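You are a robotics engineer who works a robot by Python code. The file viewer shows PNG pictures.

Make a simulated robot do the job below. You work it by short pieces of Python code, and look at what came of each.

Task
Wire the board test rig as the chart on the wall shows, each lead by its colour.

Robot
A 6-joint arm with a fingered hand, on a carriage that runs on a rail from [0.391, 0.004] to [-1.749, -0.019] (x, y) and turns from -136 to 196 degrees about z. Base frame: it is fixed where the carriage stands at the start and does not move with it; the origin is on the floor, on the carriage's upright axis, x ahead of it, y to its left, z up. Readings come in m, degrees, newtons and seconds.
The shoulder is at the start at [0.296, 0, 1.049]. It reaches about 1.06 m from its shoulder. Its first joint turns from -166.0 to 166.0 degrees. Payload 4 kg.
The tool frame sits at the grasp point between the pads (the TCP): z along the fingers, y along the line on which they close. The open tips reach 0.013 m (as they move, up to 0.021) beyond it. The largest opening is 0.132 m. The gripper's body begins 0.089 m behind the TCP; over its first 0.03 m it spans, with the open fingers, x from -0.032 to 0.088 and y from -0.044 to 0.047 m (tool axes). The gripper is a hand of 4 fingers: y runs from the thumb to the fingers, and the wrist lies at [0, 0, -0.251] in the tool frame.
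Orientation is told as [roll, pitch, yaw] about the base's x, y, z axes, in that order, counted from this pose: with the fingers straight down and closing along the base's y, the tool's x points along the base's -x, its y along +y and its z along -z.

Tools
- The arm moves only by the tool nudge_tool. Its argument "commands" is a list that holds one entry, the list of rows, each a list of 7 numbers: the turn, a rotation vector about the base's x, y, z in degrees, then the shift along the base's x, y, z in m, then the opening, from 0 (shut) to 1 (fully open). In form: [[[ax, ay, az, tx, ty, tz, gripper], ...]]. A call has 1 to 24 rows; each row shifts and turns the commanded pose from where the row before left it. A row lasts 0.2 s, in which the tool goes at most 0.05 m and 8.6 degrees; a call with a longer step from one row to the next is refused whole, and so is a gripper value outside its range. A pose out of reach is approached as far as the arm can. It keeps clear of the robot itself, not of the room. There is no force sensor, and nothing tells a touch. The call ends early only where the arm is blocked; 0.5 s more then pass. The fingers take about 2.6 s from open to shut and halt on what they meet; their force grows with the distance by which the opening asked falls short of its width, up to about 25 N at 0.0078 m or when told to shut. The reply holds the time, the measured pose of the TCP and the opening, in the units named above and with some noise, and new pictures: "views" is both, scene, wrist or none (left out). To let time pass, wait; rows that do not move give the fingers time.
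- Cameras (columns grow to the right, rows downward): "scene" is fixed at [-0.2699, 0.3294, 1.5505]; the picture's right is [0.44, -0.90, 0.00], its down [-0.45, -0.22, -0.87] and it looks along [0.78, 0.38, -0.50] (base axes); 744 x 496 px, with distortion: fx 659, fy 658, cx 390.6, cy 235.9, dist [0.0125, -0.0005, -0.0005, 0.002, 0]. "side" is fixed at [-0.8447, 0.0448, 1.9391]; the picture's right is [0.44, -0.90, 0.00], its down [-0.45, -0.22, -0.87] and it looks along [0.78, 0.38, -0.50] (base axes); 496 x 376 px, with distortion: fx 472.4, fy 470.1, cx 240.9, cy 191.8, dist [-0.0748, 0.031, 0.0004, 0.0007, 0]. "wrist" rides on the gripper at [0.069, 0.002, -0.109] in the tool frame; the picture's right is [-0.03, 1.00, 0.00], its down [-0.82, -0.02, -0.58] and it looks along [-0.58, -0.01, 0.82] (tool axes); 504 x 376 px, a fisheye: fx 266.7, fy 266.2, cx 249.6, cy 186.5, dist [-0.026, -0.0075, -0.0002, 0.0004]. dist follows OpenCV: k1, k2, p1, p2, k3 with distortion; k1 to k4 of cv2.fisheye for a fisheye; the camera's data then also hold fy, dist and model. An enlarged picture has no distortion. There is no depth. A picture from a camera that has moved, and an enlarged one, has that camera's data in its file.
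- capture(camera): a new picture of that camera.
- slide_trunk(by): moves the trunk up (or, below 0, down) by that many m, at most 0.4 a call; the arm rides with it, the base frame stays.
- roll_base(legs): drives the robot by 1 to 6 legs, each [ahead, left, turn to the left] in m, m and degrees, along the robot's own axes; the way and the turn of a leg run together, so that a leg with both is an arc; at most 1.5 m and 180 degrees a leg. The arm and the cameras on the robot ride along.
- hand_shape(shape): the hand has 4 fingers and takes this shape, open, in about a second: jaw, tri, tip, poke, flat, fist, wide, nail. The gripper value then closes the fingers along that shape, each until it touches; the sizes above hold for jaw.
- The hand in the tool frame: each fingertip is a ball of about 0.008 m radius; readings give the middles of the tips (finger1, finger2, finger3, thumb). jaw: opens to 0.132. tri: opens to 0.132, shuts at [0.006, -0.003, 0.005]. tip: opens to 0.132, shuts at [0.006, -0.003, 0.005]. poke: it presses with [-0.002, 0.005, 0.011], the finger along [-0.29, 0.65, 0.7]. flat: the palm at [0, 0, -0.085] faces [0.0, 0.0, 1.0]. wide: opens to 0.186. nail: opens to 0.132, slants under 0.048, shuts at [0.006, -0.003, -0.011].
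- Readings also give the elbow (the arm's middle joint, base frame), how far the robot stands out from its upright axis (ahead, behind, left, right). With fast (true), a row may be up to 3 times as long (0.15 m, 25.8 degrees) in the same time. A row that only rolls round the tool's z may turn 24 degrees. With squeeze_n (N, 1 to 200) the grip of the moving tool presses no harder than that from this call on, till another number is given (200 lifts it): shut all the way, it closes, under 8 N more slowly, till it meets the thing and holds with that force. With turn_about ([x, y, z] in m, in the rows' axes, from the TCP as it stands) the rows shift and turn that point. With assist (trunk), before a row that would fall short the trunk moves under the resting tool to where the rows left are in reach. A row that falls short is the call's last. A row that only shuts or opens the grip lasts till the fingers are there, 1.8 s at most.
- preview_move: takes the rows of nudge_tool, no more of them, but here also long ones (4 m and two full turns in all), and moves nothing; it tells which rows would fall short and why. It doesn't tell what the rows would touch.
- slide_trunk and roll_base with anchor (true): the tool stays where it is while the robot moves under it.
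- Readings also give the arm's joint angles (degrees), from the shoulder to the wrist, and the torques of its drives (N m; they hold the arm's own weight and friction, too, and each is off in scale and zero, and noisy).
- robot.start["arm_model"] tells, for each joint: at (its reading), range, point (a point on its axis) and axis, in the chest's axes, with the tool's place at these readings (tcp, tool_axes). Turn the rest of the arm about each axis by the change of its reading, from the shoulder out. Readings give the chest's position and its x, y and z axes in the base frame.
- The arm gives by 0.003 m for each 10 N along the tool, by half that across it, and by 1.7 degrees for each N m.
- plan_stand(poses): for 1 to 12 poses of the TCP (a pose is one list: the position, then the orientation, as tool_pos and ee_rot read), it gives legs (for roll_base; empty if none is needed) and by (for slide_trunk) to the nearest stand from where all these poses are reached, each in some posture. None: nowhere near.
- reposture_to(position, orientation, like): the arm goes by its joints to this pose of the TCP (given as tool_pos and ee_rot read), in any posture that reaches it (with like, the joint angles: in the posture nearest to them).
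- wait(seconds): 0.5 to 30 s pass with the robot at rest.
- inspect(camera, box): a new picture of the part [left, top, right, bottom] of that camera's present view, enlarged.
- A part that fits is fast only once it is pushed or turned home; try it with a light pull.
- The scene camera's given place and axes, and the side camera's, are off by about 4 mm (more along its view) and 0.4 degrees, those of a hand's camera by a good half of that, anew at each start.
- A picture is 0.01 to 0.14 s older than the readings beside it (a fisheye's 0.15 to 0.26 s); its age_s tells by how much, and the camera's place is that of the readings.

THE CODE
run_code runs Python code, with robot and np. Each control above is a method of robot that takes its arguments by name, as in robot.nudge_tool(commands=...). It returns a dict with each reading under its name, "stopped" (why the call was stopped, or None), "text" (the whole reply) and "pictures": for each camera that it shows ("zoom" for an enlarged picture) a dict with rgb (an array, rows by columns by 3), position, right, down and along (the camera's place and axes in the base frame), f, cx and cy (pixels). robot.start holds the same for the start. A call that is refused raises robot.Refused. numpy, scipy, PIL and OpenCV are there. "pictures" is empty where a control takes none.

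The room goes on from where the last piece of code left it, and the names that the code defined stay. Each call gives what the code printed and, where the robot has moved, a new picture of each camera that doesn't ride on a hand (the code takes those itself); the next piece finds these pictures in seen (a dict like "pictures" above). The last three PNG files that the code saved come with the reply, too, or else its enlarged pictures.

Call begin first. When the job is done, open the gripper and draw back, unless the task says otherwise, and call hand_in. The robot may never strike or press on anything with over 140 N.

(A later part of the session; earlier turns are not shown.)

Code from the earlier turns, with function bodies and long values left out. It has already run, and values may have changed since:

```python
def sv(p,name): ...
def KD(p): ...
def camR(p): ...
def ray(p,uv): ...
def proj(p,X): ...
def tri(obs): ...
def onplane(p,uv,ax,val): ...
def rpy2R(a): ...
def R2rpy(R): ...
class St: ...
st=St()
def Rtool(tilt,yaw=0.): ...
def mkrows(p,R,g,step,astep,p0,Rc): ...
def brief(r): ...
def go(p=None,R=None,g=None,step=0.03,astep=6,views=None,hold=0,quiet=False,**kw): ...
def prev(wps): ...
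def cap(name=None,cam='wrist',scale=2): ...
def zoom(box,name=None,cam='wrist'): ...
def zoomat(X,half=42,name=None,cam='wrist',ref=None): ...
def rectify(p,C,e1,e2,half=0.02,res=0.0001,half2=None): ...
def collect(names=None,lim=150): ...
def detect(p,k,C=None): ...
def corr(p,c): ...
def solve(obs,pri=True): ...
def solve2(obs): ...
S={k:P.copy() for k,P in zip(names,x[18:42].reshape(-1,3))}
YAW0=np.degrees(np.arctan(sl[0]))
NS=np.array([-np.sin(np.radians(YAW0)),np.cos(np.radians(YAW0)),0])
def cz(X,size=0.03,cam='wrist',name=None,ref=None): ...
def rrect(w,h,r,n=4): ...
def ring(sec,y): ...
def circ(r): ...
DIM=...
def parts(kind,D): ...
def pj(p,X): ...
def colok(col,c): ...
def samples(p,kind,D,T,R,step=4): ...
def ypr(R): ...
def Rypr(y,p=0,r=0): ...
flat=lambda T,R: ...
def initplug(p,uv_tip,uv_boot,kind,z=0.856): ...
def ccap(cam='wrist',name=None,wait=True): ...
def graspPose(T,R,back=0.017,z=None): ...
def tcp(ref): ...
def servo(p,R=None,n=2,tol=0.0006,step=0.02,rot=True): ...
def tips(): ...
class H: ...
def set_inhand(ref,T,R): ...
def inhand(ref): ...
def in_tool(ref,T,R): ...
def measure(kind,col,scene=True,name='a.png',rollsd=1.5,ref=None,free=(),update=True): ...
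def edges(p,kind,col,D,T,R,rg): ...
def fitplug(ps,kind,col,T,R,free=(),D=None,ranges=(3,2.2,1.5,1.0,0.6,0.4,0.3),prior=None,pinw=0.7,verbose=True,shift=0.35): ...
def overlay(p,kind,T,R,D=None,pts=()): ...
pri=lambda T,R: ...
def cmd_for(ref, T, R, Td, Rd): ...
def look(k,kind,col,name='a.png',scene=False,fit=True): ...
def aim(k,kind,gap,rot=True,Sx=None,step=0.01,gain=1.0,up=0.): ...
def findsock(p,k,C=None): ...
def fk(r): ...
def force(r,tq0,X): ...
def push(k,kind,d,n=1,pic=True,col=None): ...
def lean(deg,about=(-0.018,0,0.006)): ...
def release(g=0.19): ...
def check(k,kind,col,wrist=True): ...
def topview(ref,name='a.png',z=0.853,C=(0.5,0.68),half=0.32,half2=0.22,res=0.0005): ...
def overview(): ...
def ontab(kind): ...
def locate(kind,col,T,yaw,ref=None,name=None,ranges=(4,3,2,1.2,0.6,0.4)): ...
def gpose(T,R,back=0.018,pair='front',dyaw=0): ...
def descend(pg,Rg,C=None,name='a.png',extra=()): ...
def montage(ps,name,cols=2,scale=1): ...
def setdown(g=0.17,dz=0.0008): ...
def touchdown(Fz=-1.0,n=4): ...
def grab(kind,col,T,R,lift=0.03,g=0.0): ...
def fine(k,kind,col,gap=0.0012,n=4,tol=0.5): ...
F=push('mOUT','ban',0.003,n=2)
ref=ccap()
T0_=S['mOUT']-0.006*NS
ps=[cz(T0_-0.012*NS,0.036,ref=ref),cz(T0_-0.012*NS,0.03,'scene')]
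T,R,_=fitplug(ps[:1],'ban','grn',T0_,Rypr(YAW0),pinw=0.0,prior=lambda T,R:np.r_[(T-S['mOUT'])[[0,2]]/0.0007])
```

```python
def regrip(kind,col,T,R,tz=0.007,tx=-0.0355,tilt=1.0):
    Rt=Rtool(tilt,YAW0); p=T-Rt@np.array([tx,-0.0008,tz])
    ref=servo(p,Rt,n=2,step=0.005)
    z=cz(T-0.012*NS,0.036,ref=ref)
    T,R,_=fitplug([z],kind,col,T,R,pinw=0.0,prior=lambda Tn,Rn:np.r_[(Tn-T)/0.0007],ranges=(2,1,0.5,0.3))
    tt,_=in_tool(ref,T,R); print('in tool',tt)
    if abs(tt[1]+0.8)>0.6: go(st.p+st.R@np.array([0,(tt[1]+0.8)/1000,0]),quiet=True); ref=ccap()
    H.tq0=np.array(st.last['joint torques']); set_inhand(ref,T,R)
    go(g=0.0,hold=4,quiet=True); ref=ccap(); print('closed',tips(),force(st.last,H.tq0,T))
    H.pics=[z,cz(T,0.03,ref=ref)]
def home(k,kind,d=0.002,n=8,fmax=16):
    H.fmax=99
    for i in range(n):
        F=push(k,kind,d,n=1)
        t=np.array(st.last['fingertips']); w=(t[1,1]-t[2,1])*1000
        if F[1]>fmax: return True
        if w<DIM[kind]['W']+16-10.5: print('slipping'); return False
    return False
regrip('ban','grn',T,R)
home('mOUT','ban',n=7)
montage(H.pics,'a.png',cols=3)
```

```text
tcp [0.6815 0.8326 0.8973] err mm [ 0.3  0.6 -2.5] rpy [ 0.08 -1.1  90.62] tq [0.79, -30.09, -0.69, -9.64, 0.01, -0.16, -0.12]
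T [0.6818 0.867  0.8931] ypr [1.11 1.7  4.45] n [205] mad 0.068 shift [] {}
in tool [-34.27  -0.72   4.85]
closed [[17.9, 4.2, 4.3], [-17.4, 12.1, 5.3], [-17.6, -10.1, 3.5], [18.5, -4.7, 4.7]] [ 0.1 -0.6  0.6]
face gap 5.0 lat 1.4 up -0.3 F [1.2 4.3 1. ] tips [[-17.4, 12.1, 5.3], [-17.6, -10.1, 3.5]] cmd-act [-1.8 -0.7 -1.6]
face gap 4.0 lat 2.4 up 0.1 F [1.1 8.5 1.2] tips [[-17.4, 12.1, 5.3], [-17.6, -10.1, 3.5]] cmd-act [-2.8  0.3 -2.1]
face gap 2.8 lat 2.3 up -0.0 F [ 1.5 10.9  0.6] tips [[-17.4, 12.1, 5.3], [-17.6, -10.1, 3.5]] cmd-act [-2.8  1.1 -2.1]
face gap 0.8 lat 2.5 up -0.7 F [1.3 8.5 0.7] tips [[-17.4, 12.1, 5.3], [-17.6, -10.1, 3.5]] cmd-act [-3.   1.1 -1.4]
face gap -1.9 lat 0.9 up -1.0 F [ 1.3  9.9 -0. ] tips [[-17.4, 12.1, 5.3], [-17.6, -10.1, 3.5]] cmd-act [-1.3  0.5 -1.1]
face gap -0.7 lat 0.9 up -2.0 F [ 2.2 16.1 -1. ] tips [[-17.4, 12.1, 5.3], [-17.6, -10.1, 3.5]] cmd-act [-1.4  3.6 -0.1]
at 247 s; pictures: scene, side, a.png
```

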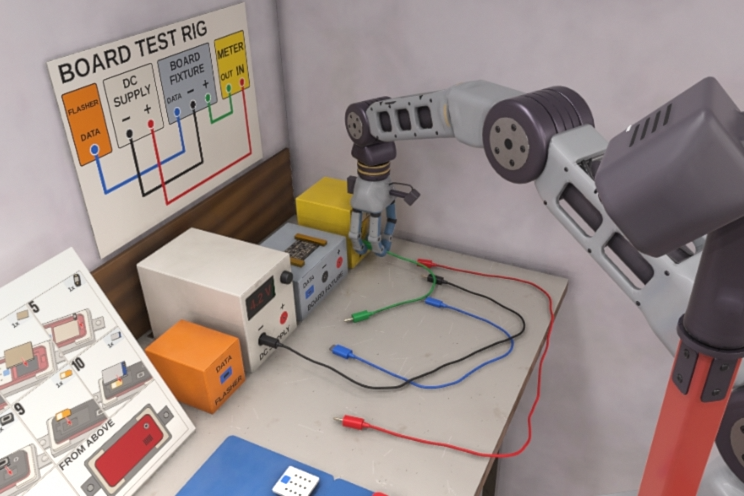

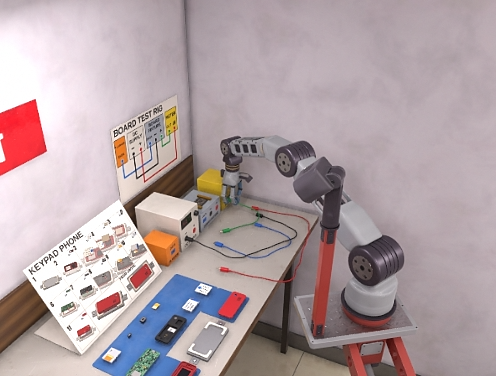

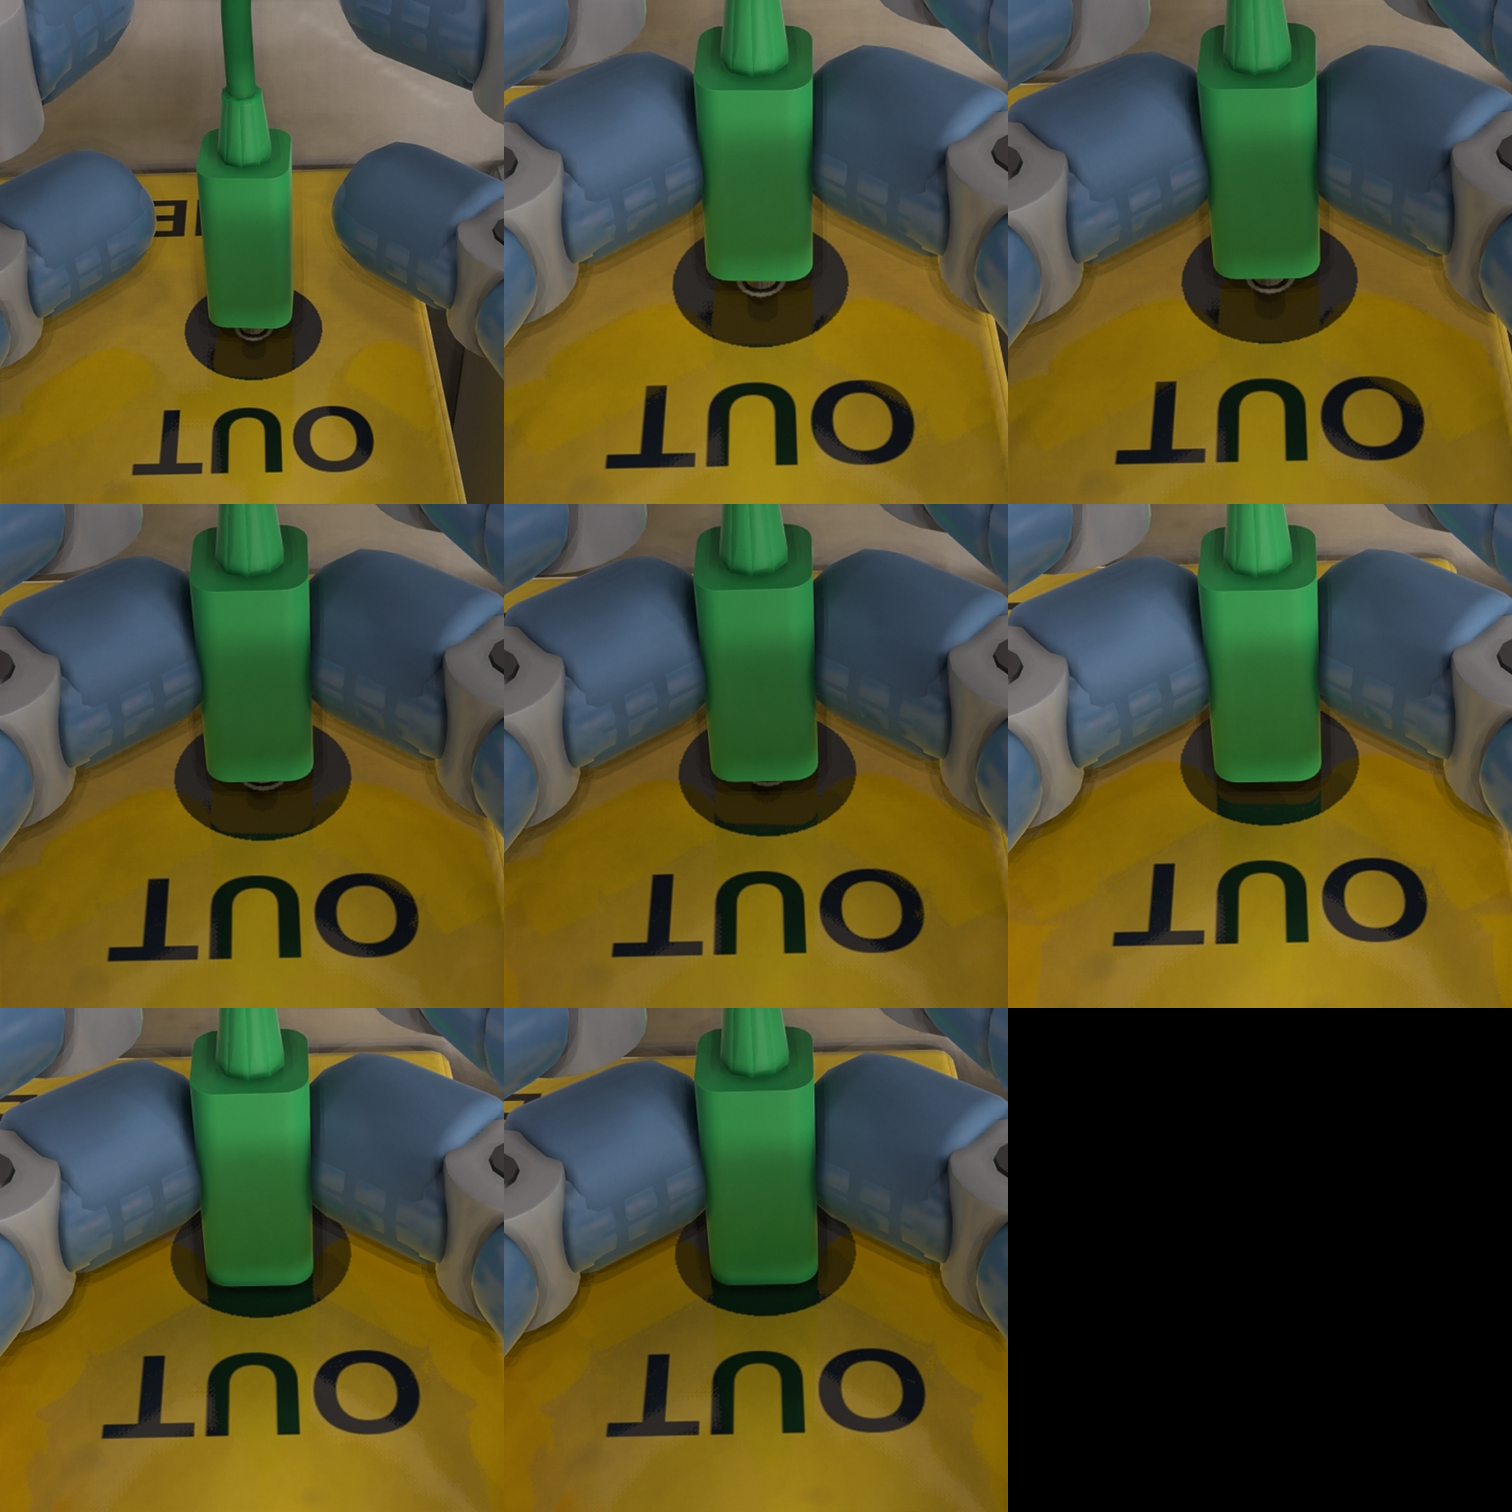

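```python
def tug(k,kind,pull=-1.8):
    H.fmax=99; F=push(k,kind,-0.003,n=1,pic=False)
    for i in range(10):
        F=push(k,kind,-0.0015 if F[1]>4 else -0.0007,n=1,pic=False)
        if F[1]<pull: break
    H.pics.append(cz(inhand(H.ref)[0],0.03,ref=H.ref))
    push(k,kind,0.002,n=1,pic=False)
H.pics=[]
push('mOUT','ban',0.001,n=1)
tug('mOUT','ban')
H.pics.append(release())
ref=overview()
ps=check('mOUT','ban','grn',wrist=False)
montage(H.pics+ps,'b.png')
```

```text
face gap -0.7 lat 0.9 up -2.0 F [ 2.  16.1 -0.8] tips [[-17.4, 12.1, 5.3], [-17.6, -10.1, 3.5]] cmd-act [-1.4  4.6 -0.1]
face gap -0.6 lat 0.9 up -1.2 F [ 1.3 11.1 -2. ] tips [[-17.4, 12.1, 5.3], [-17.6, -10.1, 3.5]] cmd-act [-1.3  1.7 -0.8]
face gap -0.3 lat 0.6 up -0.7 F [-0.1  6.   0.8] tips [[-17.4, 12.1, 5.3], [-17.6, -10.1, 3.5]] cmd-act [-1.   0.5 -1.3]
face gap -0.1 lat 1.9 up -0.5 F [ 0.3  2.9 -0.1] tips [[-17.4, 12.1, 5.3], [-17.6, -10.1, 3.5]] cmd-act [-2.3 -0.8 -1.5]
face gap 0.0 lat 1.9 up -0.5 F [0.1 0.5 0.3] tips [[-17.4, 12.1, 5.3], [-17.6, -10.1, 3.5]] cmd-act [-2.2 -1.3 -1.5]
face gap 0.3 lat 1.9 up -0.0 F [ 0.4 -2.8  1.6] tips [[-17.4, 12.1, 5.3], [-17.6, -10.1, 3.5]] cmd-act [-2.3 -1.8 -1.9]
face gap -0.1 lat 1.9 up -0.3 F [0.3 2.6 0.4] tips [[-17.4, 12.1, 5.3], [-17.6, -10.1, 3.5]] cmd-act [-2.3 -0.1 -1.7]
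open [[17.7, 21.2, 5.0], [-18.0, 20.8, 4.7], [-18.4, -19.7, 4.5], [18.8, -22.0, 4.7]] 0.0262
T [0.6825 0.8732 0.8934] ypr [ 1.46 -0.01  6.27] n [97] mad 0.031 shift [] {}
mOUT face gap -0.65 lat 1.03 up -0.44
at 261 s; pictures: scene, side, a.png, b.png
```

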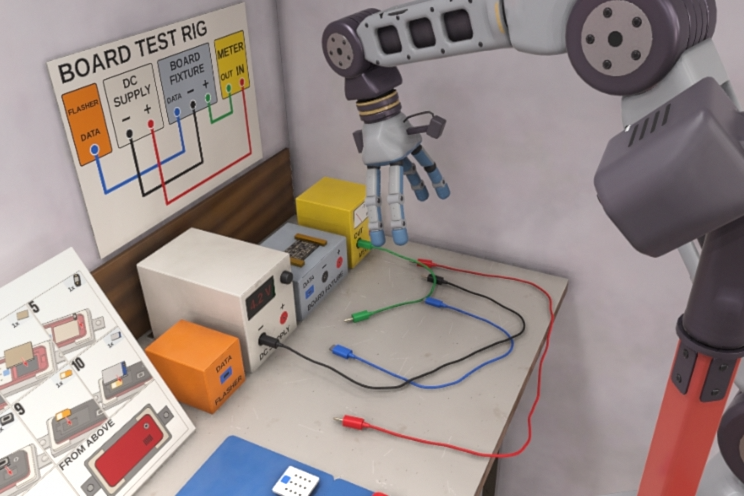

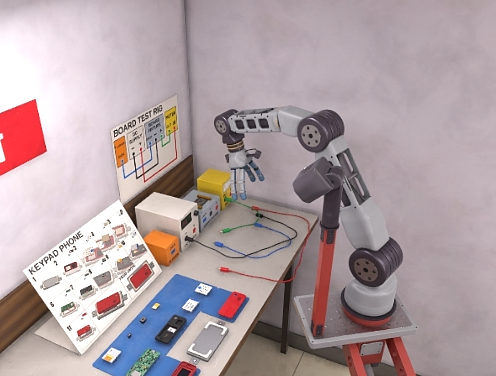

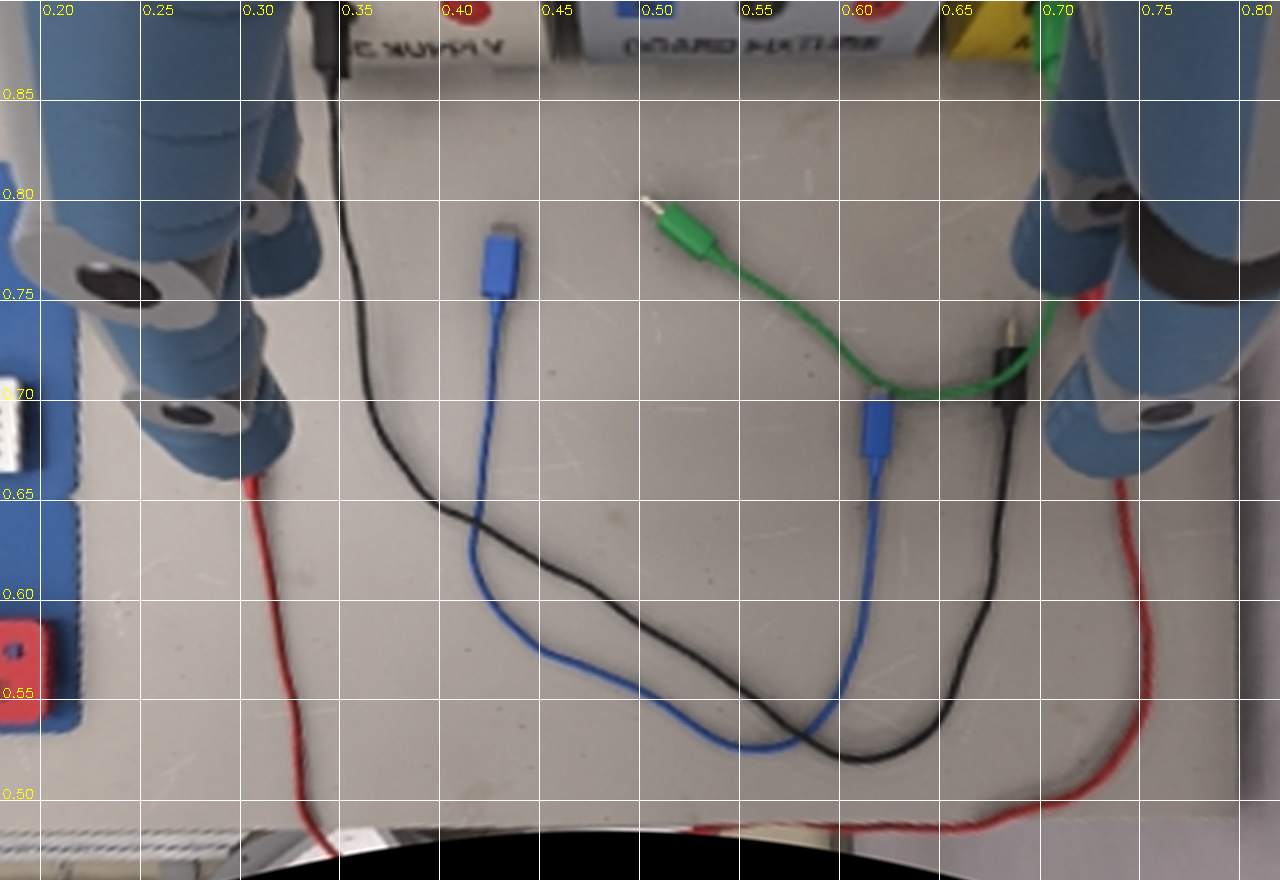

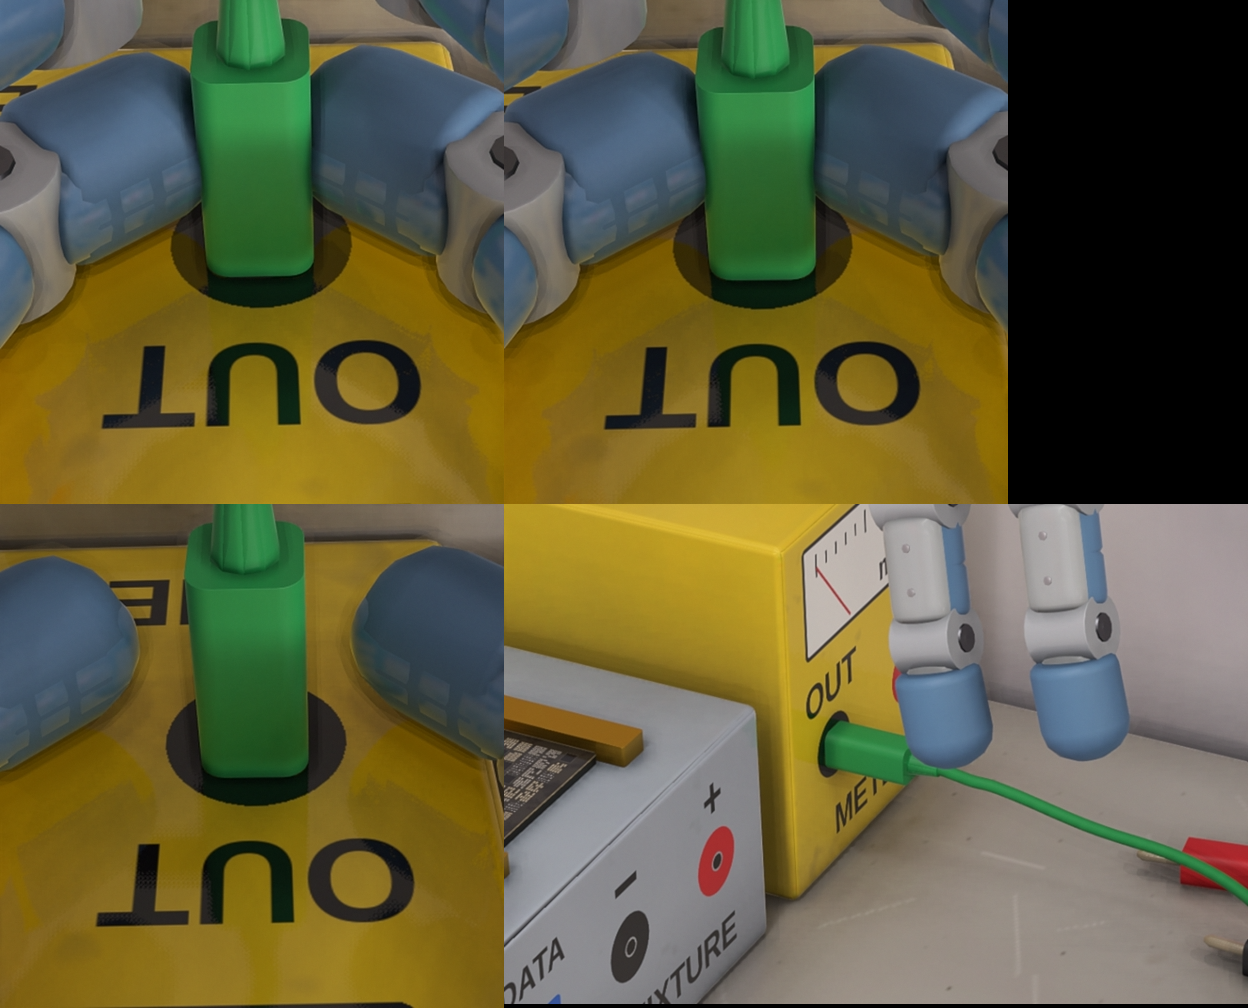

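```python
prev([([0.53,0.77,0.94],Rtool(0,53)),([0.54,0.77,0.866],Rtool(0,53))])
go([0.53,0.765,0.99],Rtool(0,25),g=0.19,quiet=True); go([0.535,0.772,0.925],Rtool(0,53),hold=2)
Tg,Rg=locate('ban','grn',(0.512,0.792),53)
pg,Rg_=gpose(Tg,Rg,0.017); print(pg)
descend(pg,Rg_,name='b.png',extra=[H.loc])
touchdown(Fz=-2.5,n=6)
```

```text
every row is in reach
fingertips at the last pose, as now bent (base frame): [[0.511, 0.702, 0.862], [0.482, 0.724, 0.862], [0.572, 0.842, 0.863], [0.601, 0.819, 0.863]]
t 264.1 pos [0.5373, 0.7741, 0.9275] err [2.3 2.1 2.5] rot [0.0, 0.0, 143.1] w 0.0235 tq [0.62, -25.14, -0.8, -8.93, -0.03, -0.19, -0.08] 
T [0.51   0.7928 0.856 ] ypr [50.87 -0.    0.  ] n [254] mad 0.041 shift [] {}
[0.5367 0.7701 0.8653]
tcp [0.5387 0.7723 0.882 ] err mm [ 2.   2.2 -1.3] rpy [ -0.19  -0.39 140.72] tq [0.79, -25.58, -0.73, -8.67, 0.0, -0.08, -0.12]
tcp [0.5364 0.7687 0.8713] err mm [-0.2 -1.4  1. ] rpy [  0.18   0.19 140.76] tq [0.68, -25.15, -0.68, -8.63, 0.01, -0.14, -0.13]
down [-0.0003 -0.0009  0.0002] F [ 0.1 -0.1 -0.3] [[18.2, 20.2, 5.0], [-18.1, 20.2, 5.5], [-18.0, -20.6, 4.6], [18.3, -19.7, 6.1]]
 z 0.8655 [-0.1 -0.1  0.5]
 z 0.8653 [ 0.  -0.4 -1.9]
 z 0.8652 [-0.2 -0.9 -1.6]
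 z 0.8644 [-1.  -0.5 -2.1]
 z 0.8642 [-1.3 -1.3 -4.8]
at 276 s; pictures: scene, side, b.png
```

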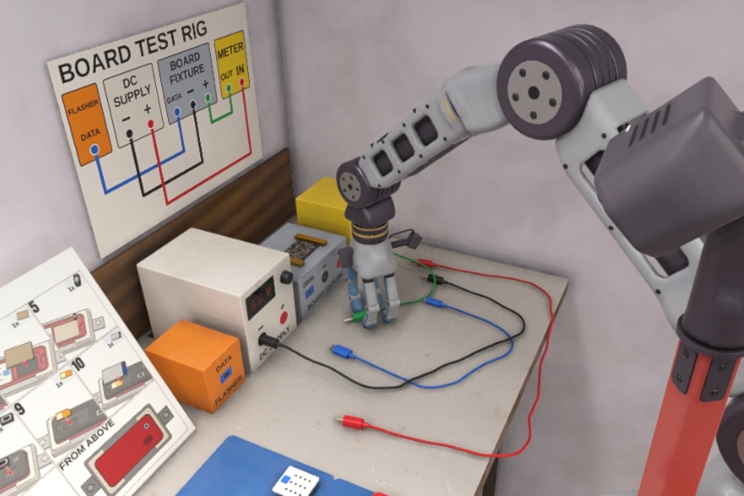

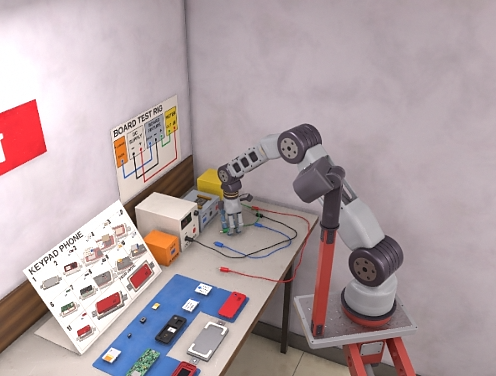

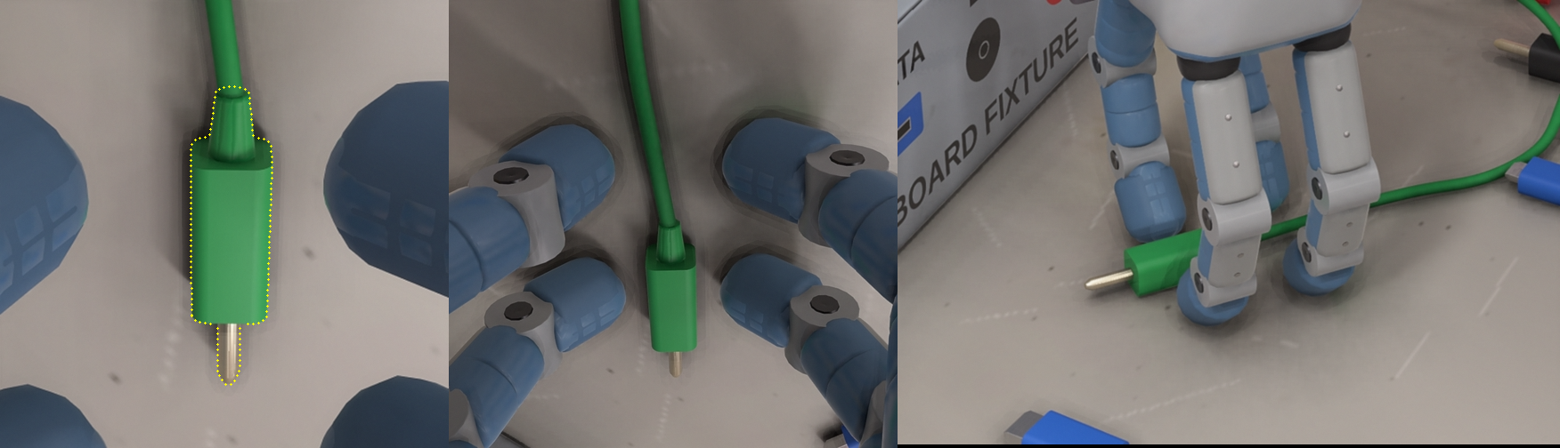

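```python
go(st.p+[0,0,0.0006],quiet=True,squeeze_n=16)
T,R=grab('ban','grn',Tg,Rg,lift=0.04)
go([0.575,0.785,0.906],Rtool(0,28),step=0.012,astep=4)
T,R,ref,ims=measure('ban','grn',name='b.png')
```

```text
closed [[18.5, 8.1, 6.1], [-17.3, 12.3, 5.0], [-19.0, -10.0, 5.2], [17.3, -2.5, 5.9]]
T [0.508  0.7922 0.8958] ypr [49.45  3.16 -2.14] n [180] mad 0.043 shift [] {}
in tool [-36.19  -0.32   7.62] [-1.27  3.28 -2.16] tips [[18.0, 5.4, 5.5], [-17.3, 12.3, 5.0], [-19.0, -10.0, 5.2], [18.7, -0.6, 4.8]]
t 284.8 pos [0.5765, 0.7877, 0.9072] err [1.5 2.7 1.2] rot [0.0, -0.1, 117.7] w 0.0001 tq [0.56, -25.57, -0.72, -9.27, -0.03, -0.04, -0.14] 
T [0.5591 0.8201 0.9012] ypr [26.64  3.96 -1.67] n [180, 121] mad 0.055 shift [[0.42, -1.11, -0.36]] {}
in tool [-35.69  -0.2    6.9 ] [-1.01  3.85 -1.56] tips [[18.0, 5.4, 5.5], [-17.3, 12.3, 5.0], [-19.0, -10.0, 5.2], [18.7, -0.6, 4.8]]
at 286 s; pictures: scene, side, a.png, b.png
```

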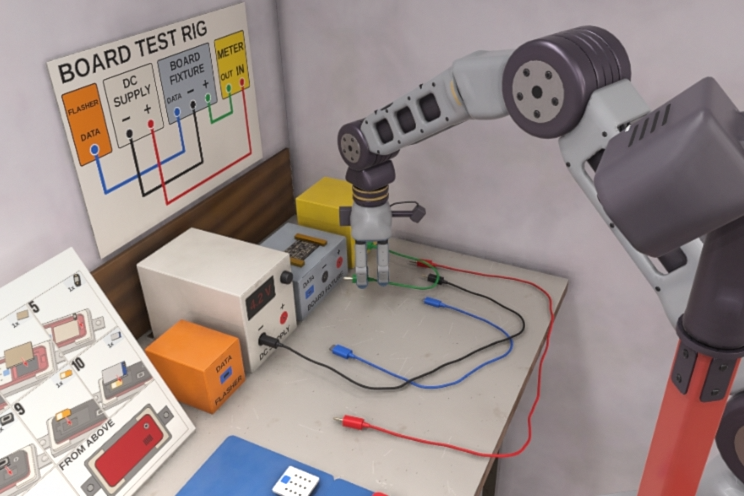

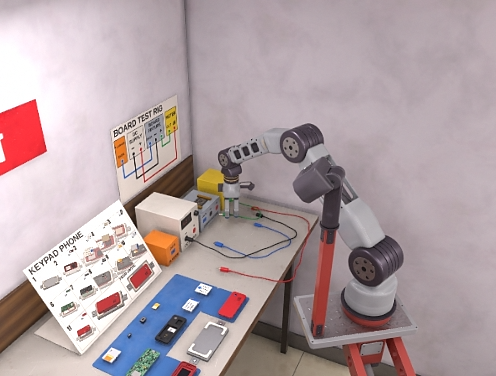

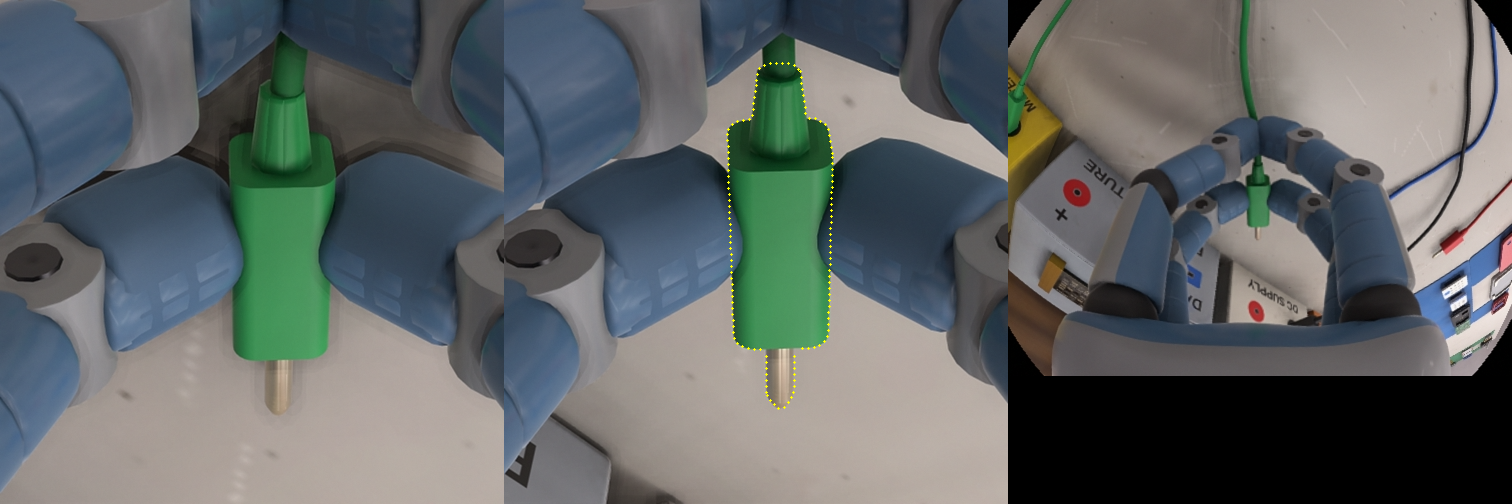

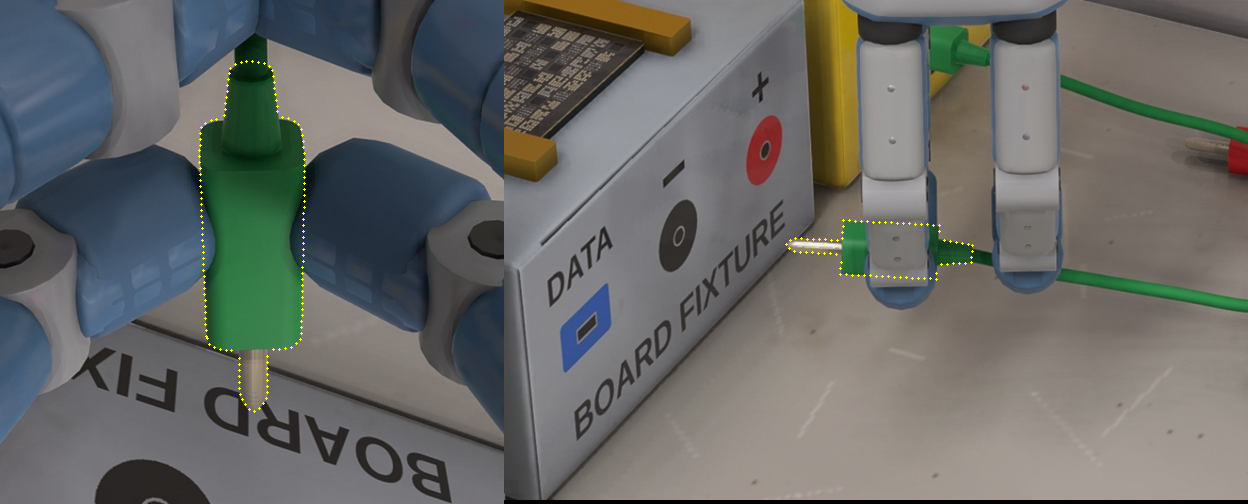

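```python
H.ref=ref; H.T,H.Rw=T,R
aim('fix+','ban',0.02,Sx=S['fix+']); look('fix+','ban','grn',name=None)
aim('fix+','ban',0.007); look('fix+','ban','grn',name=None)
fine('fix+','ban','grn',gap=0.0018,n=3,tol=0.6)
```

```text
tip-socket lat 0.54 ax -21.57 up -0.93 | ypr [ 0.2292  0.15   -2.01  ] | sock [ 0.67  0.01 -0.36] 90 0.1 | tool [-35.88  -0.18   6.94] [-1.    3.92 -1.91] | tq [0.83, -28.21, -0.77, -9.48, 0.0, 0.01, -0.14]
tip-socket lat -0.39 ax -7.26 up 0.07 | ypr [ 0.3392  0.14   -2.13  ] | sock [ 0.89  0.01 -0.  ] 85 0.12 | tool [-35.89  -0.17   7.07] [-0.87  3.91 -2.02] | tq [0.68, -28.54, -0.73, -9.54, 0.04, -0.02, -0.14]
tip-socket lat -0.70 ax -2.49 up 0.71 | ypr [ 0.2792  0.16   -2.43  ] | sock [-0.25 -0.   -0.23] 84 0.17 | tool [-36.03  -0.23   7.1 ] [-0.92  3.97 -2.27] | tq [0.76, -28.85, -0.69, -9.4, 0.0, -0.04, -0.13]
tip-socket lat 0.50 ax -0.03 up -1.63 | ypr [ 0.3092  0.11   -2.46  ] | sock [0.04 0.   2.24] 84 0.04 | tool [-36.06  -0.21   7.17] [-0.88  3.84 -2.31] | tq [0.56, -28.89, -0.68, -9.56, 0.01, -0.03, -0.12]
tip-socket lat 0.02 ax -2.44 up 1.66 | ypr [ 0.3392  0.49   -2.27  ] | sock [-0.03 -0.   -0.59] 84 0.15 | tool [-36.16  -0.17   7.18] [-0.82  4.18 -2.18] | tq [0.6, -28.71, -0.72, -9.32, -0.02, -0.11, -0.08]
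at 301 s; pictures: scene, side, a.png
```

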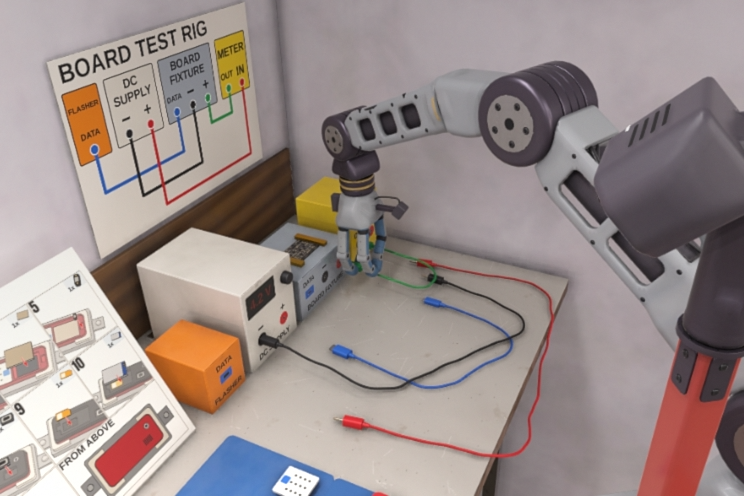

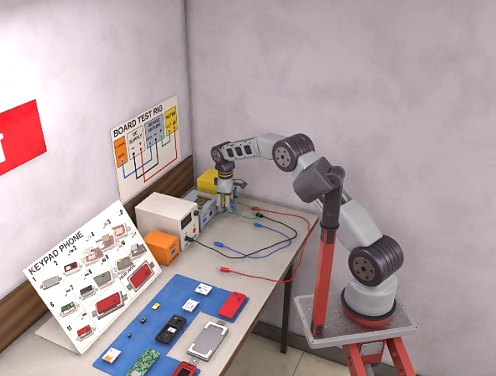

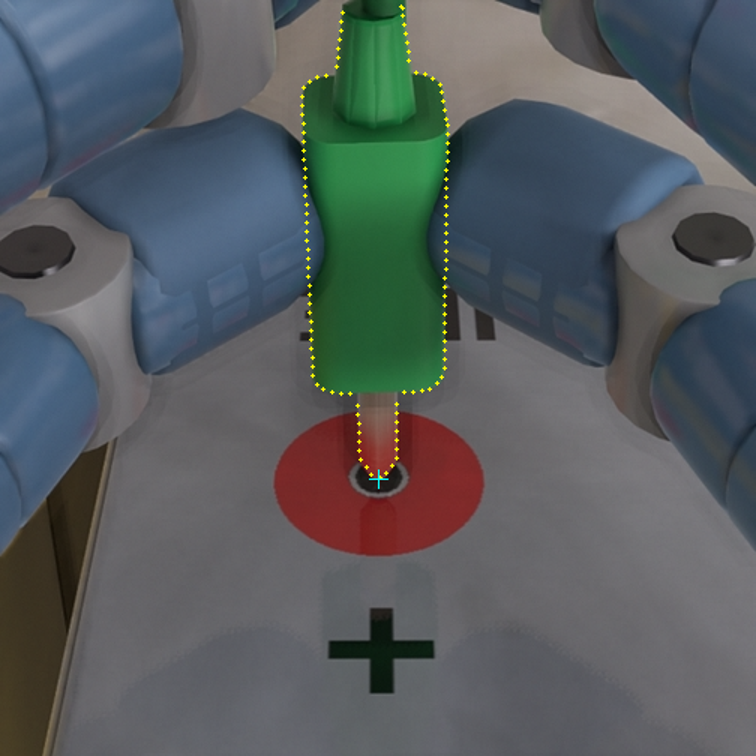

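```python
H.tq0=np.array(st.last['joint torques']); H.pics=[]; H.fmax=9
go(st.p+[0,0,-0.001],quiet=True,squeeze_n=25)
F=push('fix+','ban',0.003,n=4)
if F[1]<9: home('fix+','ban',n=8)
montage(H.pics,'a.png',cols=4)
```

```text
face gap 14.9 lat 0.4 up 0.0 F [-0.2 -0.4  0.9] tips [[-17.3, 12.3, 5.0], [-17.8, -8.6, 4.8]] cmd-act [-1.2 -2.3 -1.5]
face gap 12.2 lat 1.0 up -0.7 F [-0.5  0.4  1.1] tips [[-17.3, 12.3, 5.0], [-17.6, -9.9, 5.0]] cmd-act [-1.8 -2.  -0.8]
face gap 10.5 lat 0.0 up -0.7 F [-0.7  3.4  1. ] tips [[-17.3, 12.3, 5.0], [-17.6, -9.9, 5.0]] cmd-act [-0.8 -0.6 -0.8]
face gap 6.8 lat 1.6 up 0.2 F [0.  3.1 1.3] tips [[-17.3, 12.3, 5.0], [-18.0, -9.7, 5.1]] cmd-act [-2.4 -1.4 -1.7]
face gap 4.9 lat -0.9 up 0.2 F [0.  4.9 1.1] tips [[-17.3, 12.3, 5.0], [-18.0, -9.7, 5.1]] cmd-act [ 0.  -1.3 -1.7]
face gap 3.5 lat 0.1 up -0.3 F [-0.2  8.3  0.8] tips [[-17.3, 12.3, 5.0], [-18.0, -9.7, 5.1]] cmd-act [-1.  -0.7 -1.2]
face gap 3.6 lat -1.4 up -1.3 F [0.1 9.9 0.2] tips [[-17.3, 12.3, 5.0], [-18.0, -9.7, 5.1]] cmd-act [ 0.4  1.4 -0.3]
face gap 0.5 lat 0.8 up 0.7 F [0.7 8.  1.6] tips [[-17.3, 12.3, 5.0], [-18.0, -9.7, 5.1]] cmd-act [-1.7  0.3 -2.3]
face gap -0.1 lat 0.8 up -1.0 F [-0.   8.7  0.7] tips [[-17.3, 12.3, 5.0], [-18.0, -9.7, 5.1]] cmd-act [-1.7  1.7 -0.6]
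face gap -0.8 lat -0.2 up 0.3 F [ 1.  14.6  0.4] tips [[-17.3, 12.3, 5.0], [-18.0, -9.7, 5.1]] cmd-act [-0.7  2.9 -2. ]
face gap -0.9 lat 0.6 up 0.3 F [ 2.  18.1 -0.3] tips [[-17.3, 12.3, 5.0], [-18.0, -9.7, 5.1]] cmd-act [-1.6  4.9 -2. ]
at 314 s; pictures: scene, side, a.png
```

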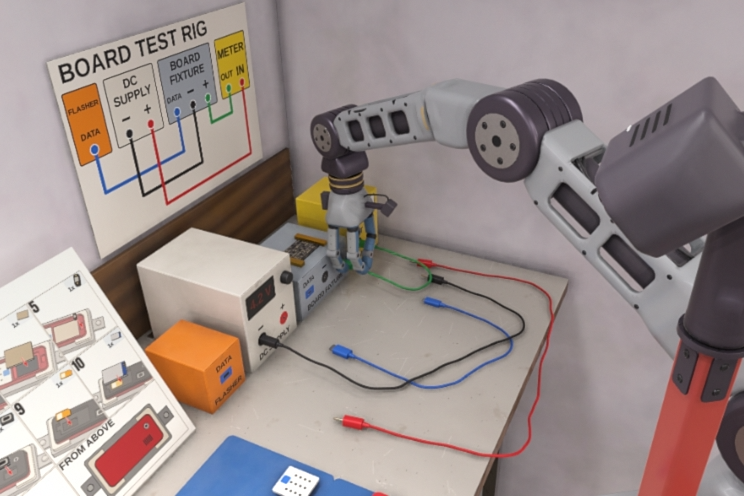

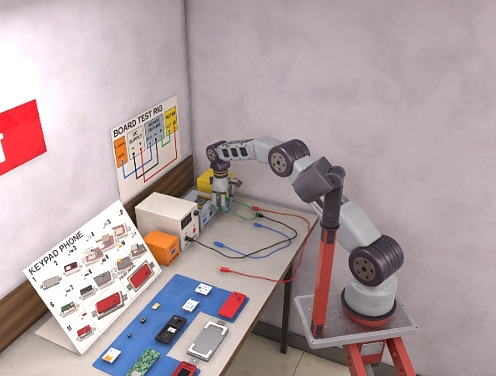

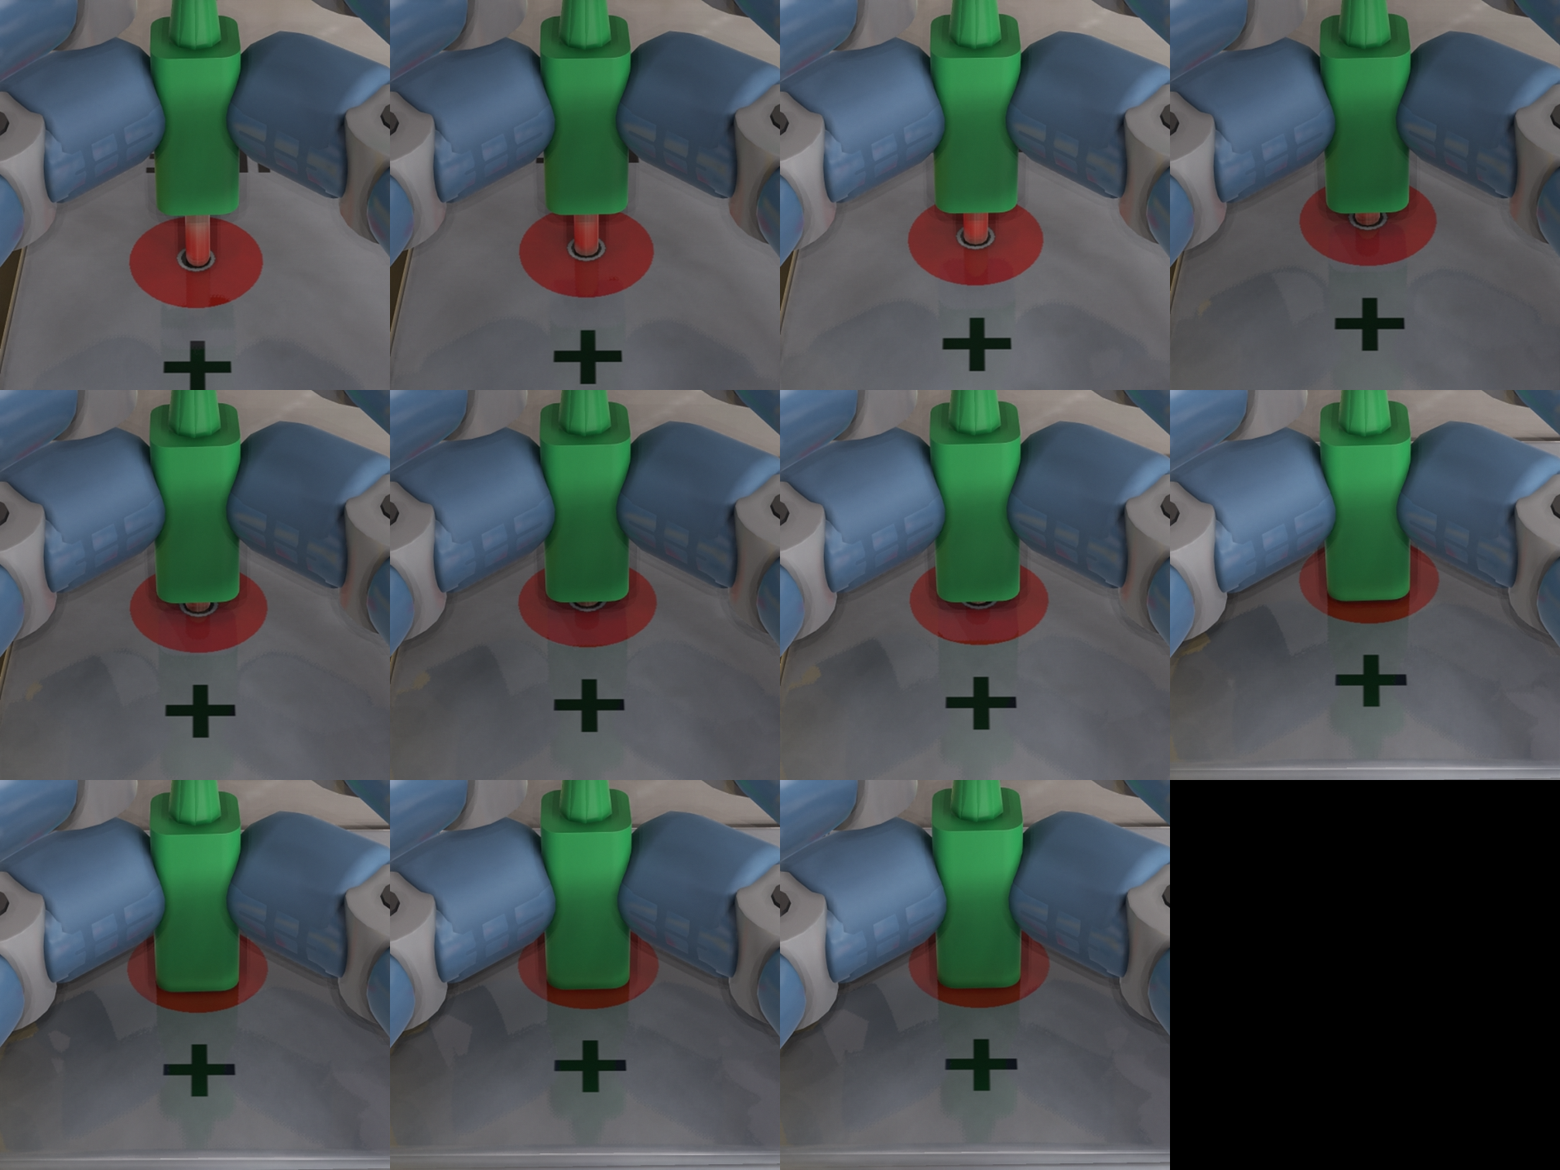

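```python
H.pics=[]
tug('fix+','ban')
H.pics.append(release())
go([0.64,0.70,0.99],Rtool(-12),g=1.0,hold=3,quiet=True); ref=ccap()
topview(ref,'a.png',z=0.856,C=(0.65,0.73),half=0.15,half2=0.15,res=0.0003)
ps=check('fix+','ban','grn',wrist=False)
montage(H.pics+ps+[cz([0.68,0.73,0.86],0.05,'scene')],'b.png')
```

```text
face gap -0.2 lat 0.6 up 0.3 F [-0.2 11.5 -0.4] tips [[-17.3, 12.3, 5.0], [-18.0, -9.7, 5.1]] cmd-act [-1.4  2.6 -1.9]
face gap -0.0 lat 0.5 up 0.4 F [0.1 8.5 1.1] tips [[-17.3, 12.3, 5.0], [-18.0, -9.7, 5.1]] cmd-act [-1.4  1.3 -2. ]
face gap -1.2 lat -1.2 up 0.4 F [-1.   4.4  1.4] tips [[-17.3, 12.3, 5.0], [-18.0, -9.7, 5.1]] cmd-act [ 0.4 -1.3 -1.9]
face gap 0.3 lat 0.8 up 0.3 F [ 0.6 -3.1  1.4] tips [[-17.3, 12.3, 5.0], [-18.0, -9.7, 5.1]] cmd-act [-1.6 -1.3 -1.7]
face gap -0.4 lat 0.4 up 0.1 F [1.3 2.3 1.4] tips [[-17.3, 12.3, 5.0], [-18.0, -9.7, 5.1]] cmd-act [-1.4 -0.1 -1.5]
open [[17.9, 21.0, 5.6], [-18.3, 20.6, 4.2], [-18.3, -21.1, 5.4], [18.7, -20.3, 5.0]] 0.0253
T [0.6083 0.8741 0.8911] ypr [ 0.81 -0.2  -0.76] n [142] mad 0.05 shift [] {}
fix+ face gap -2.32 lat 3.95 up -2.74
at 327 s; pictures: scene, side, a.png, b.png
```

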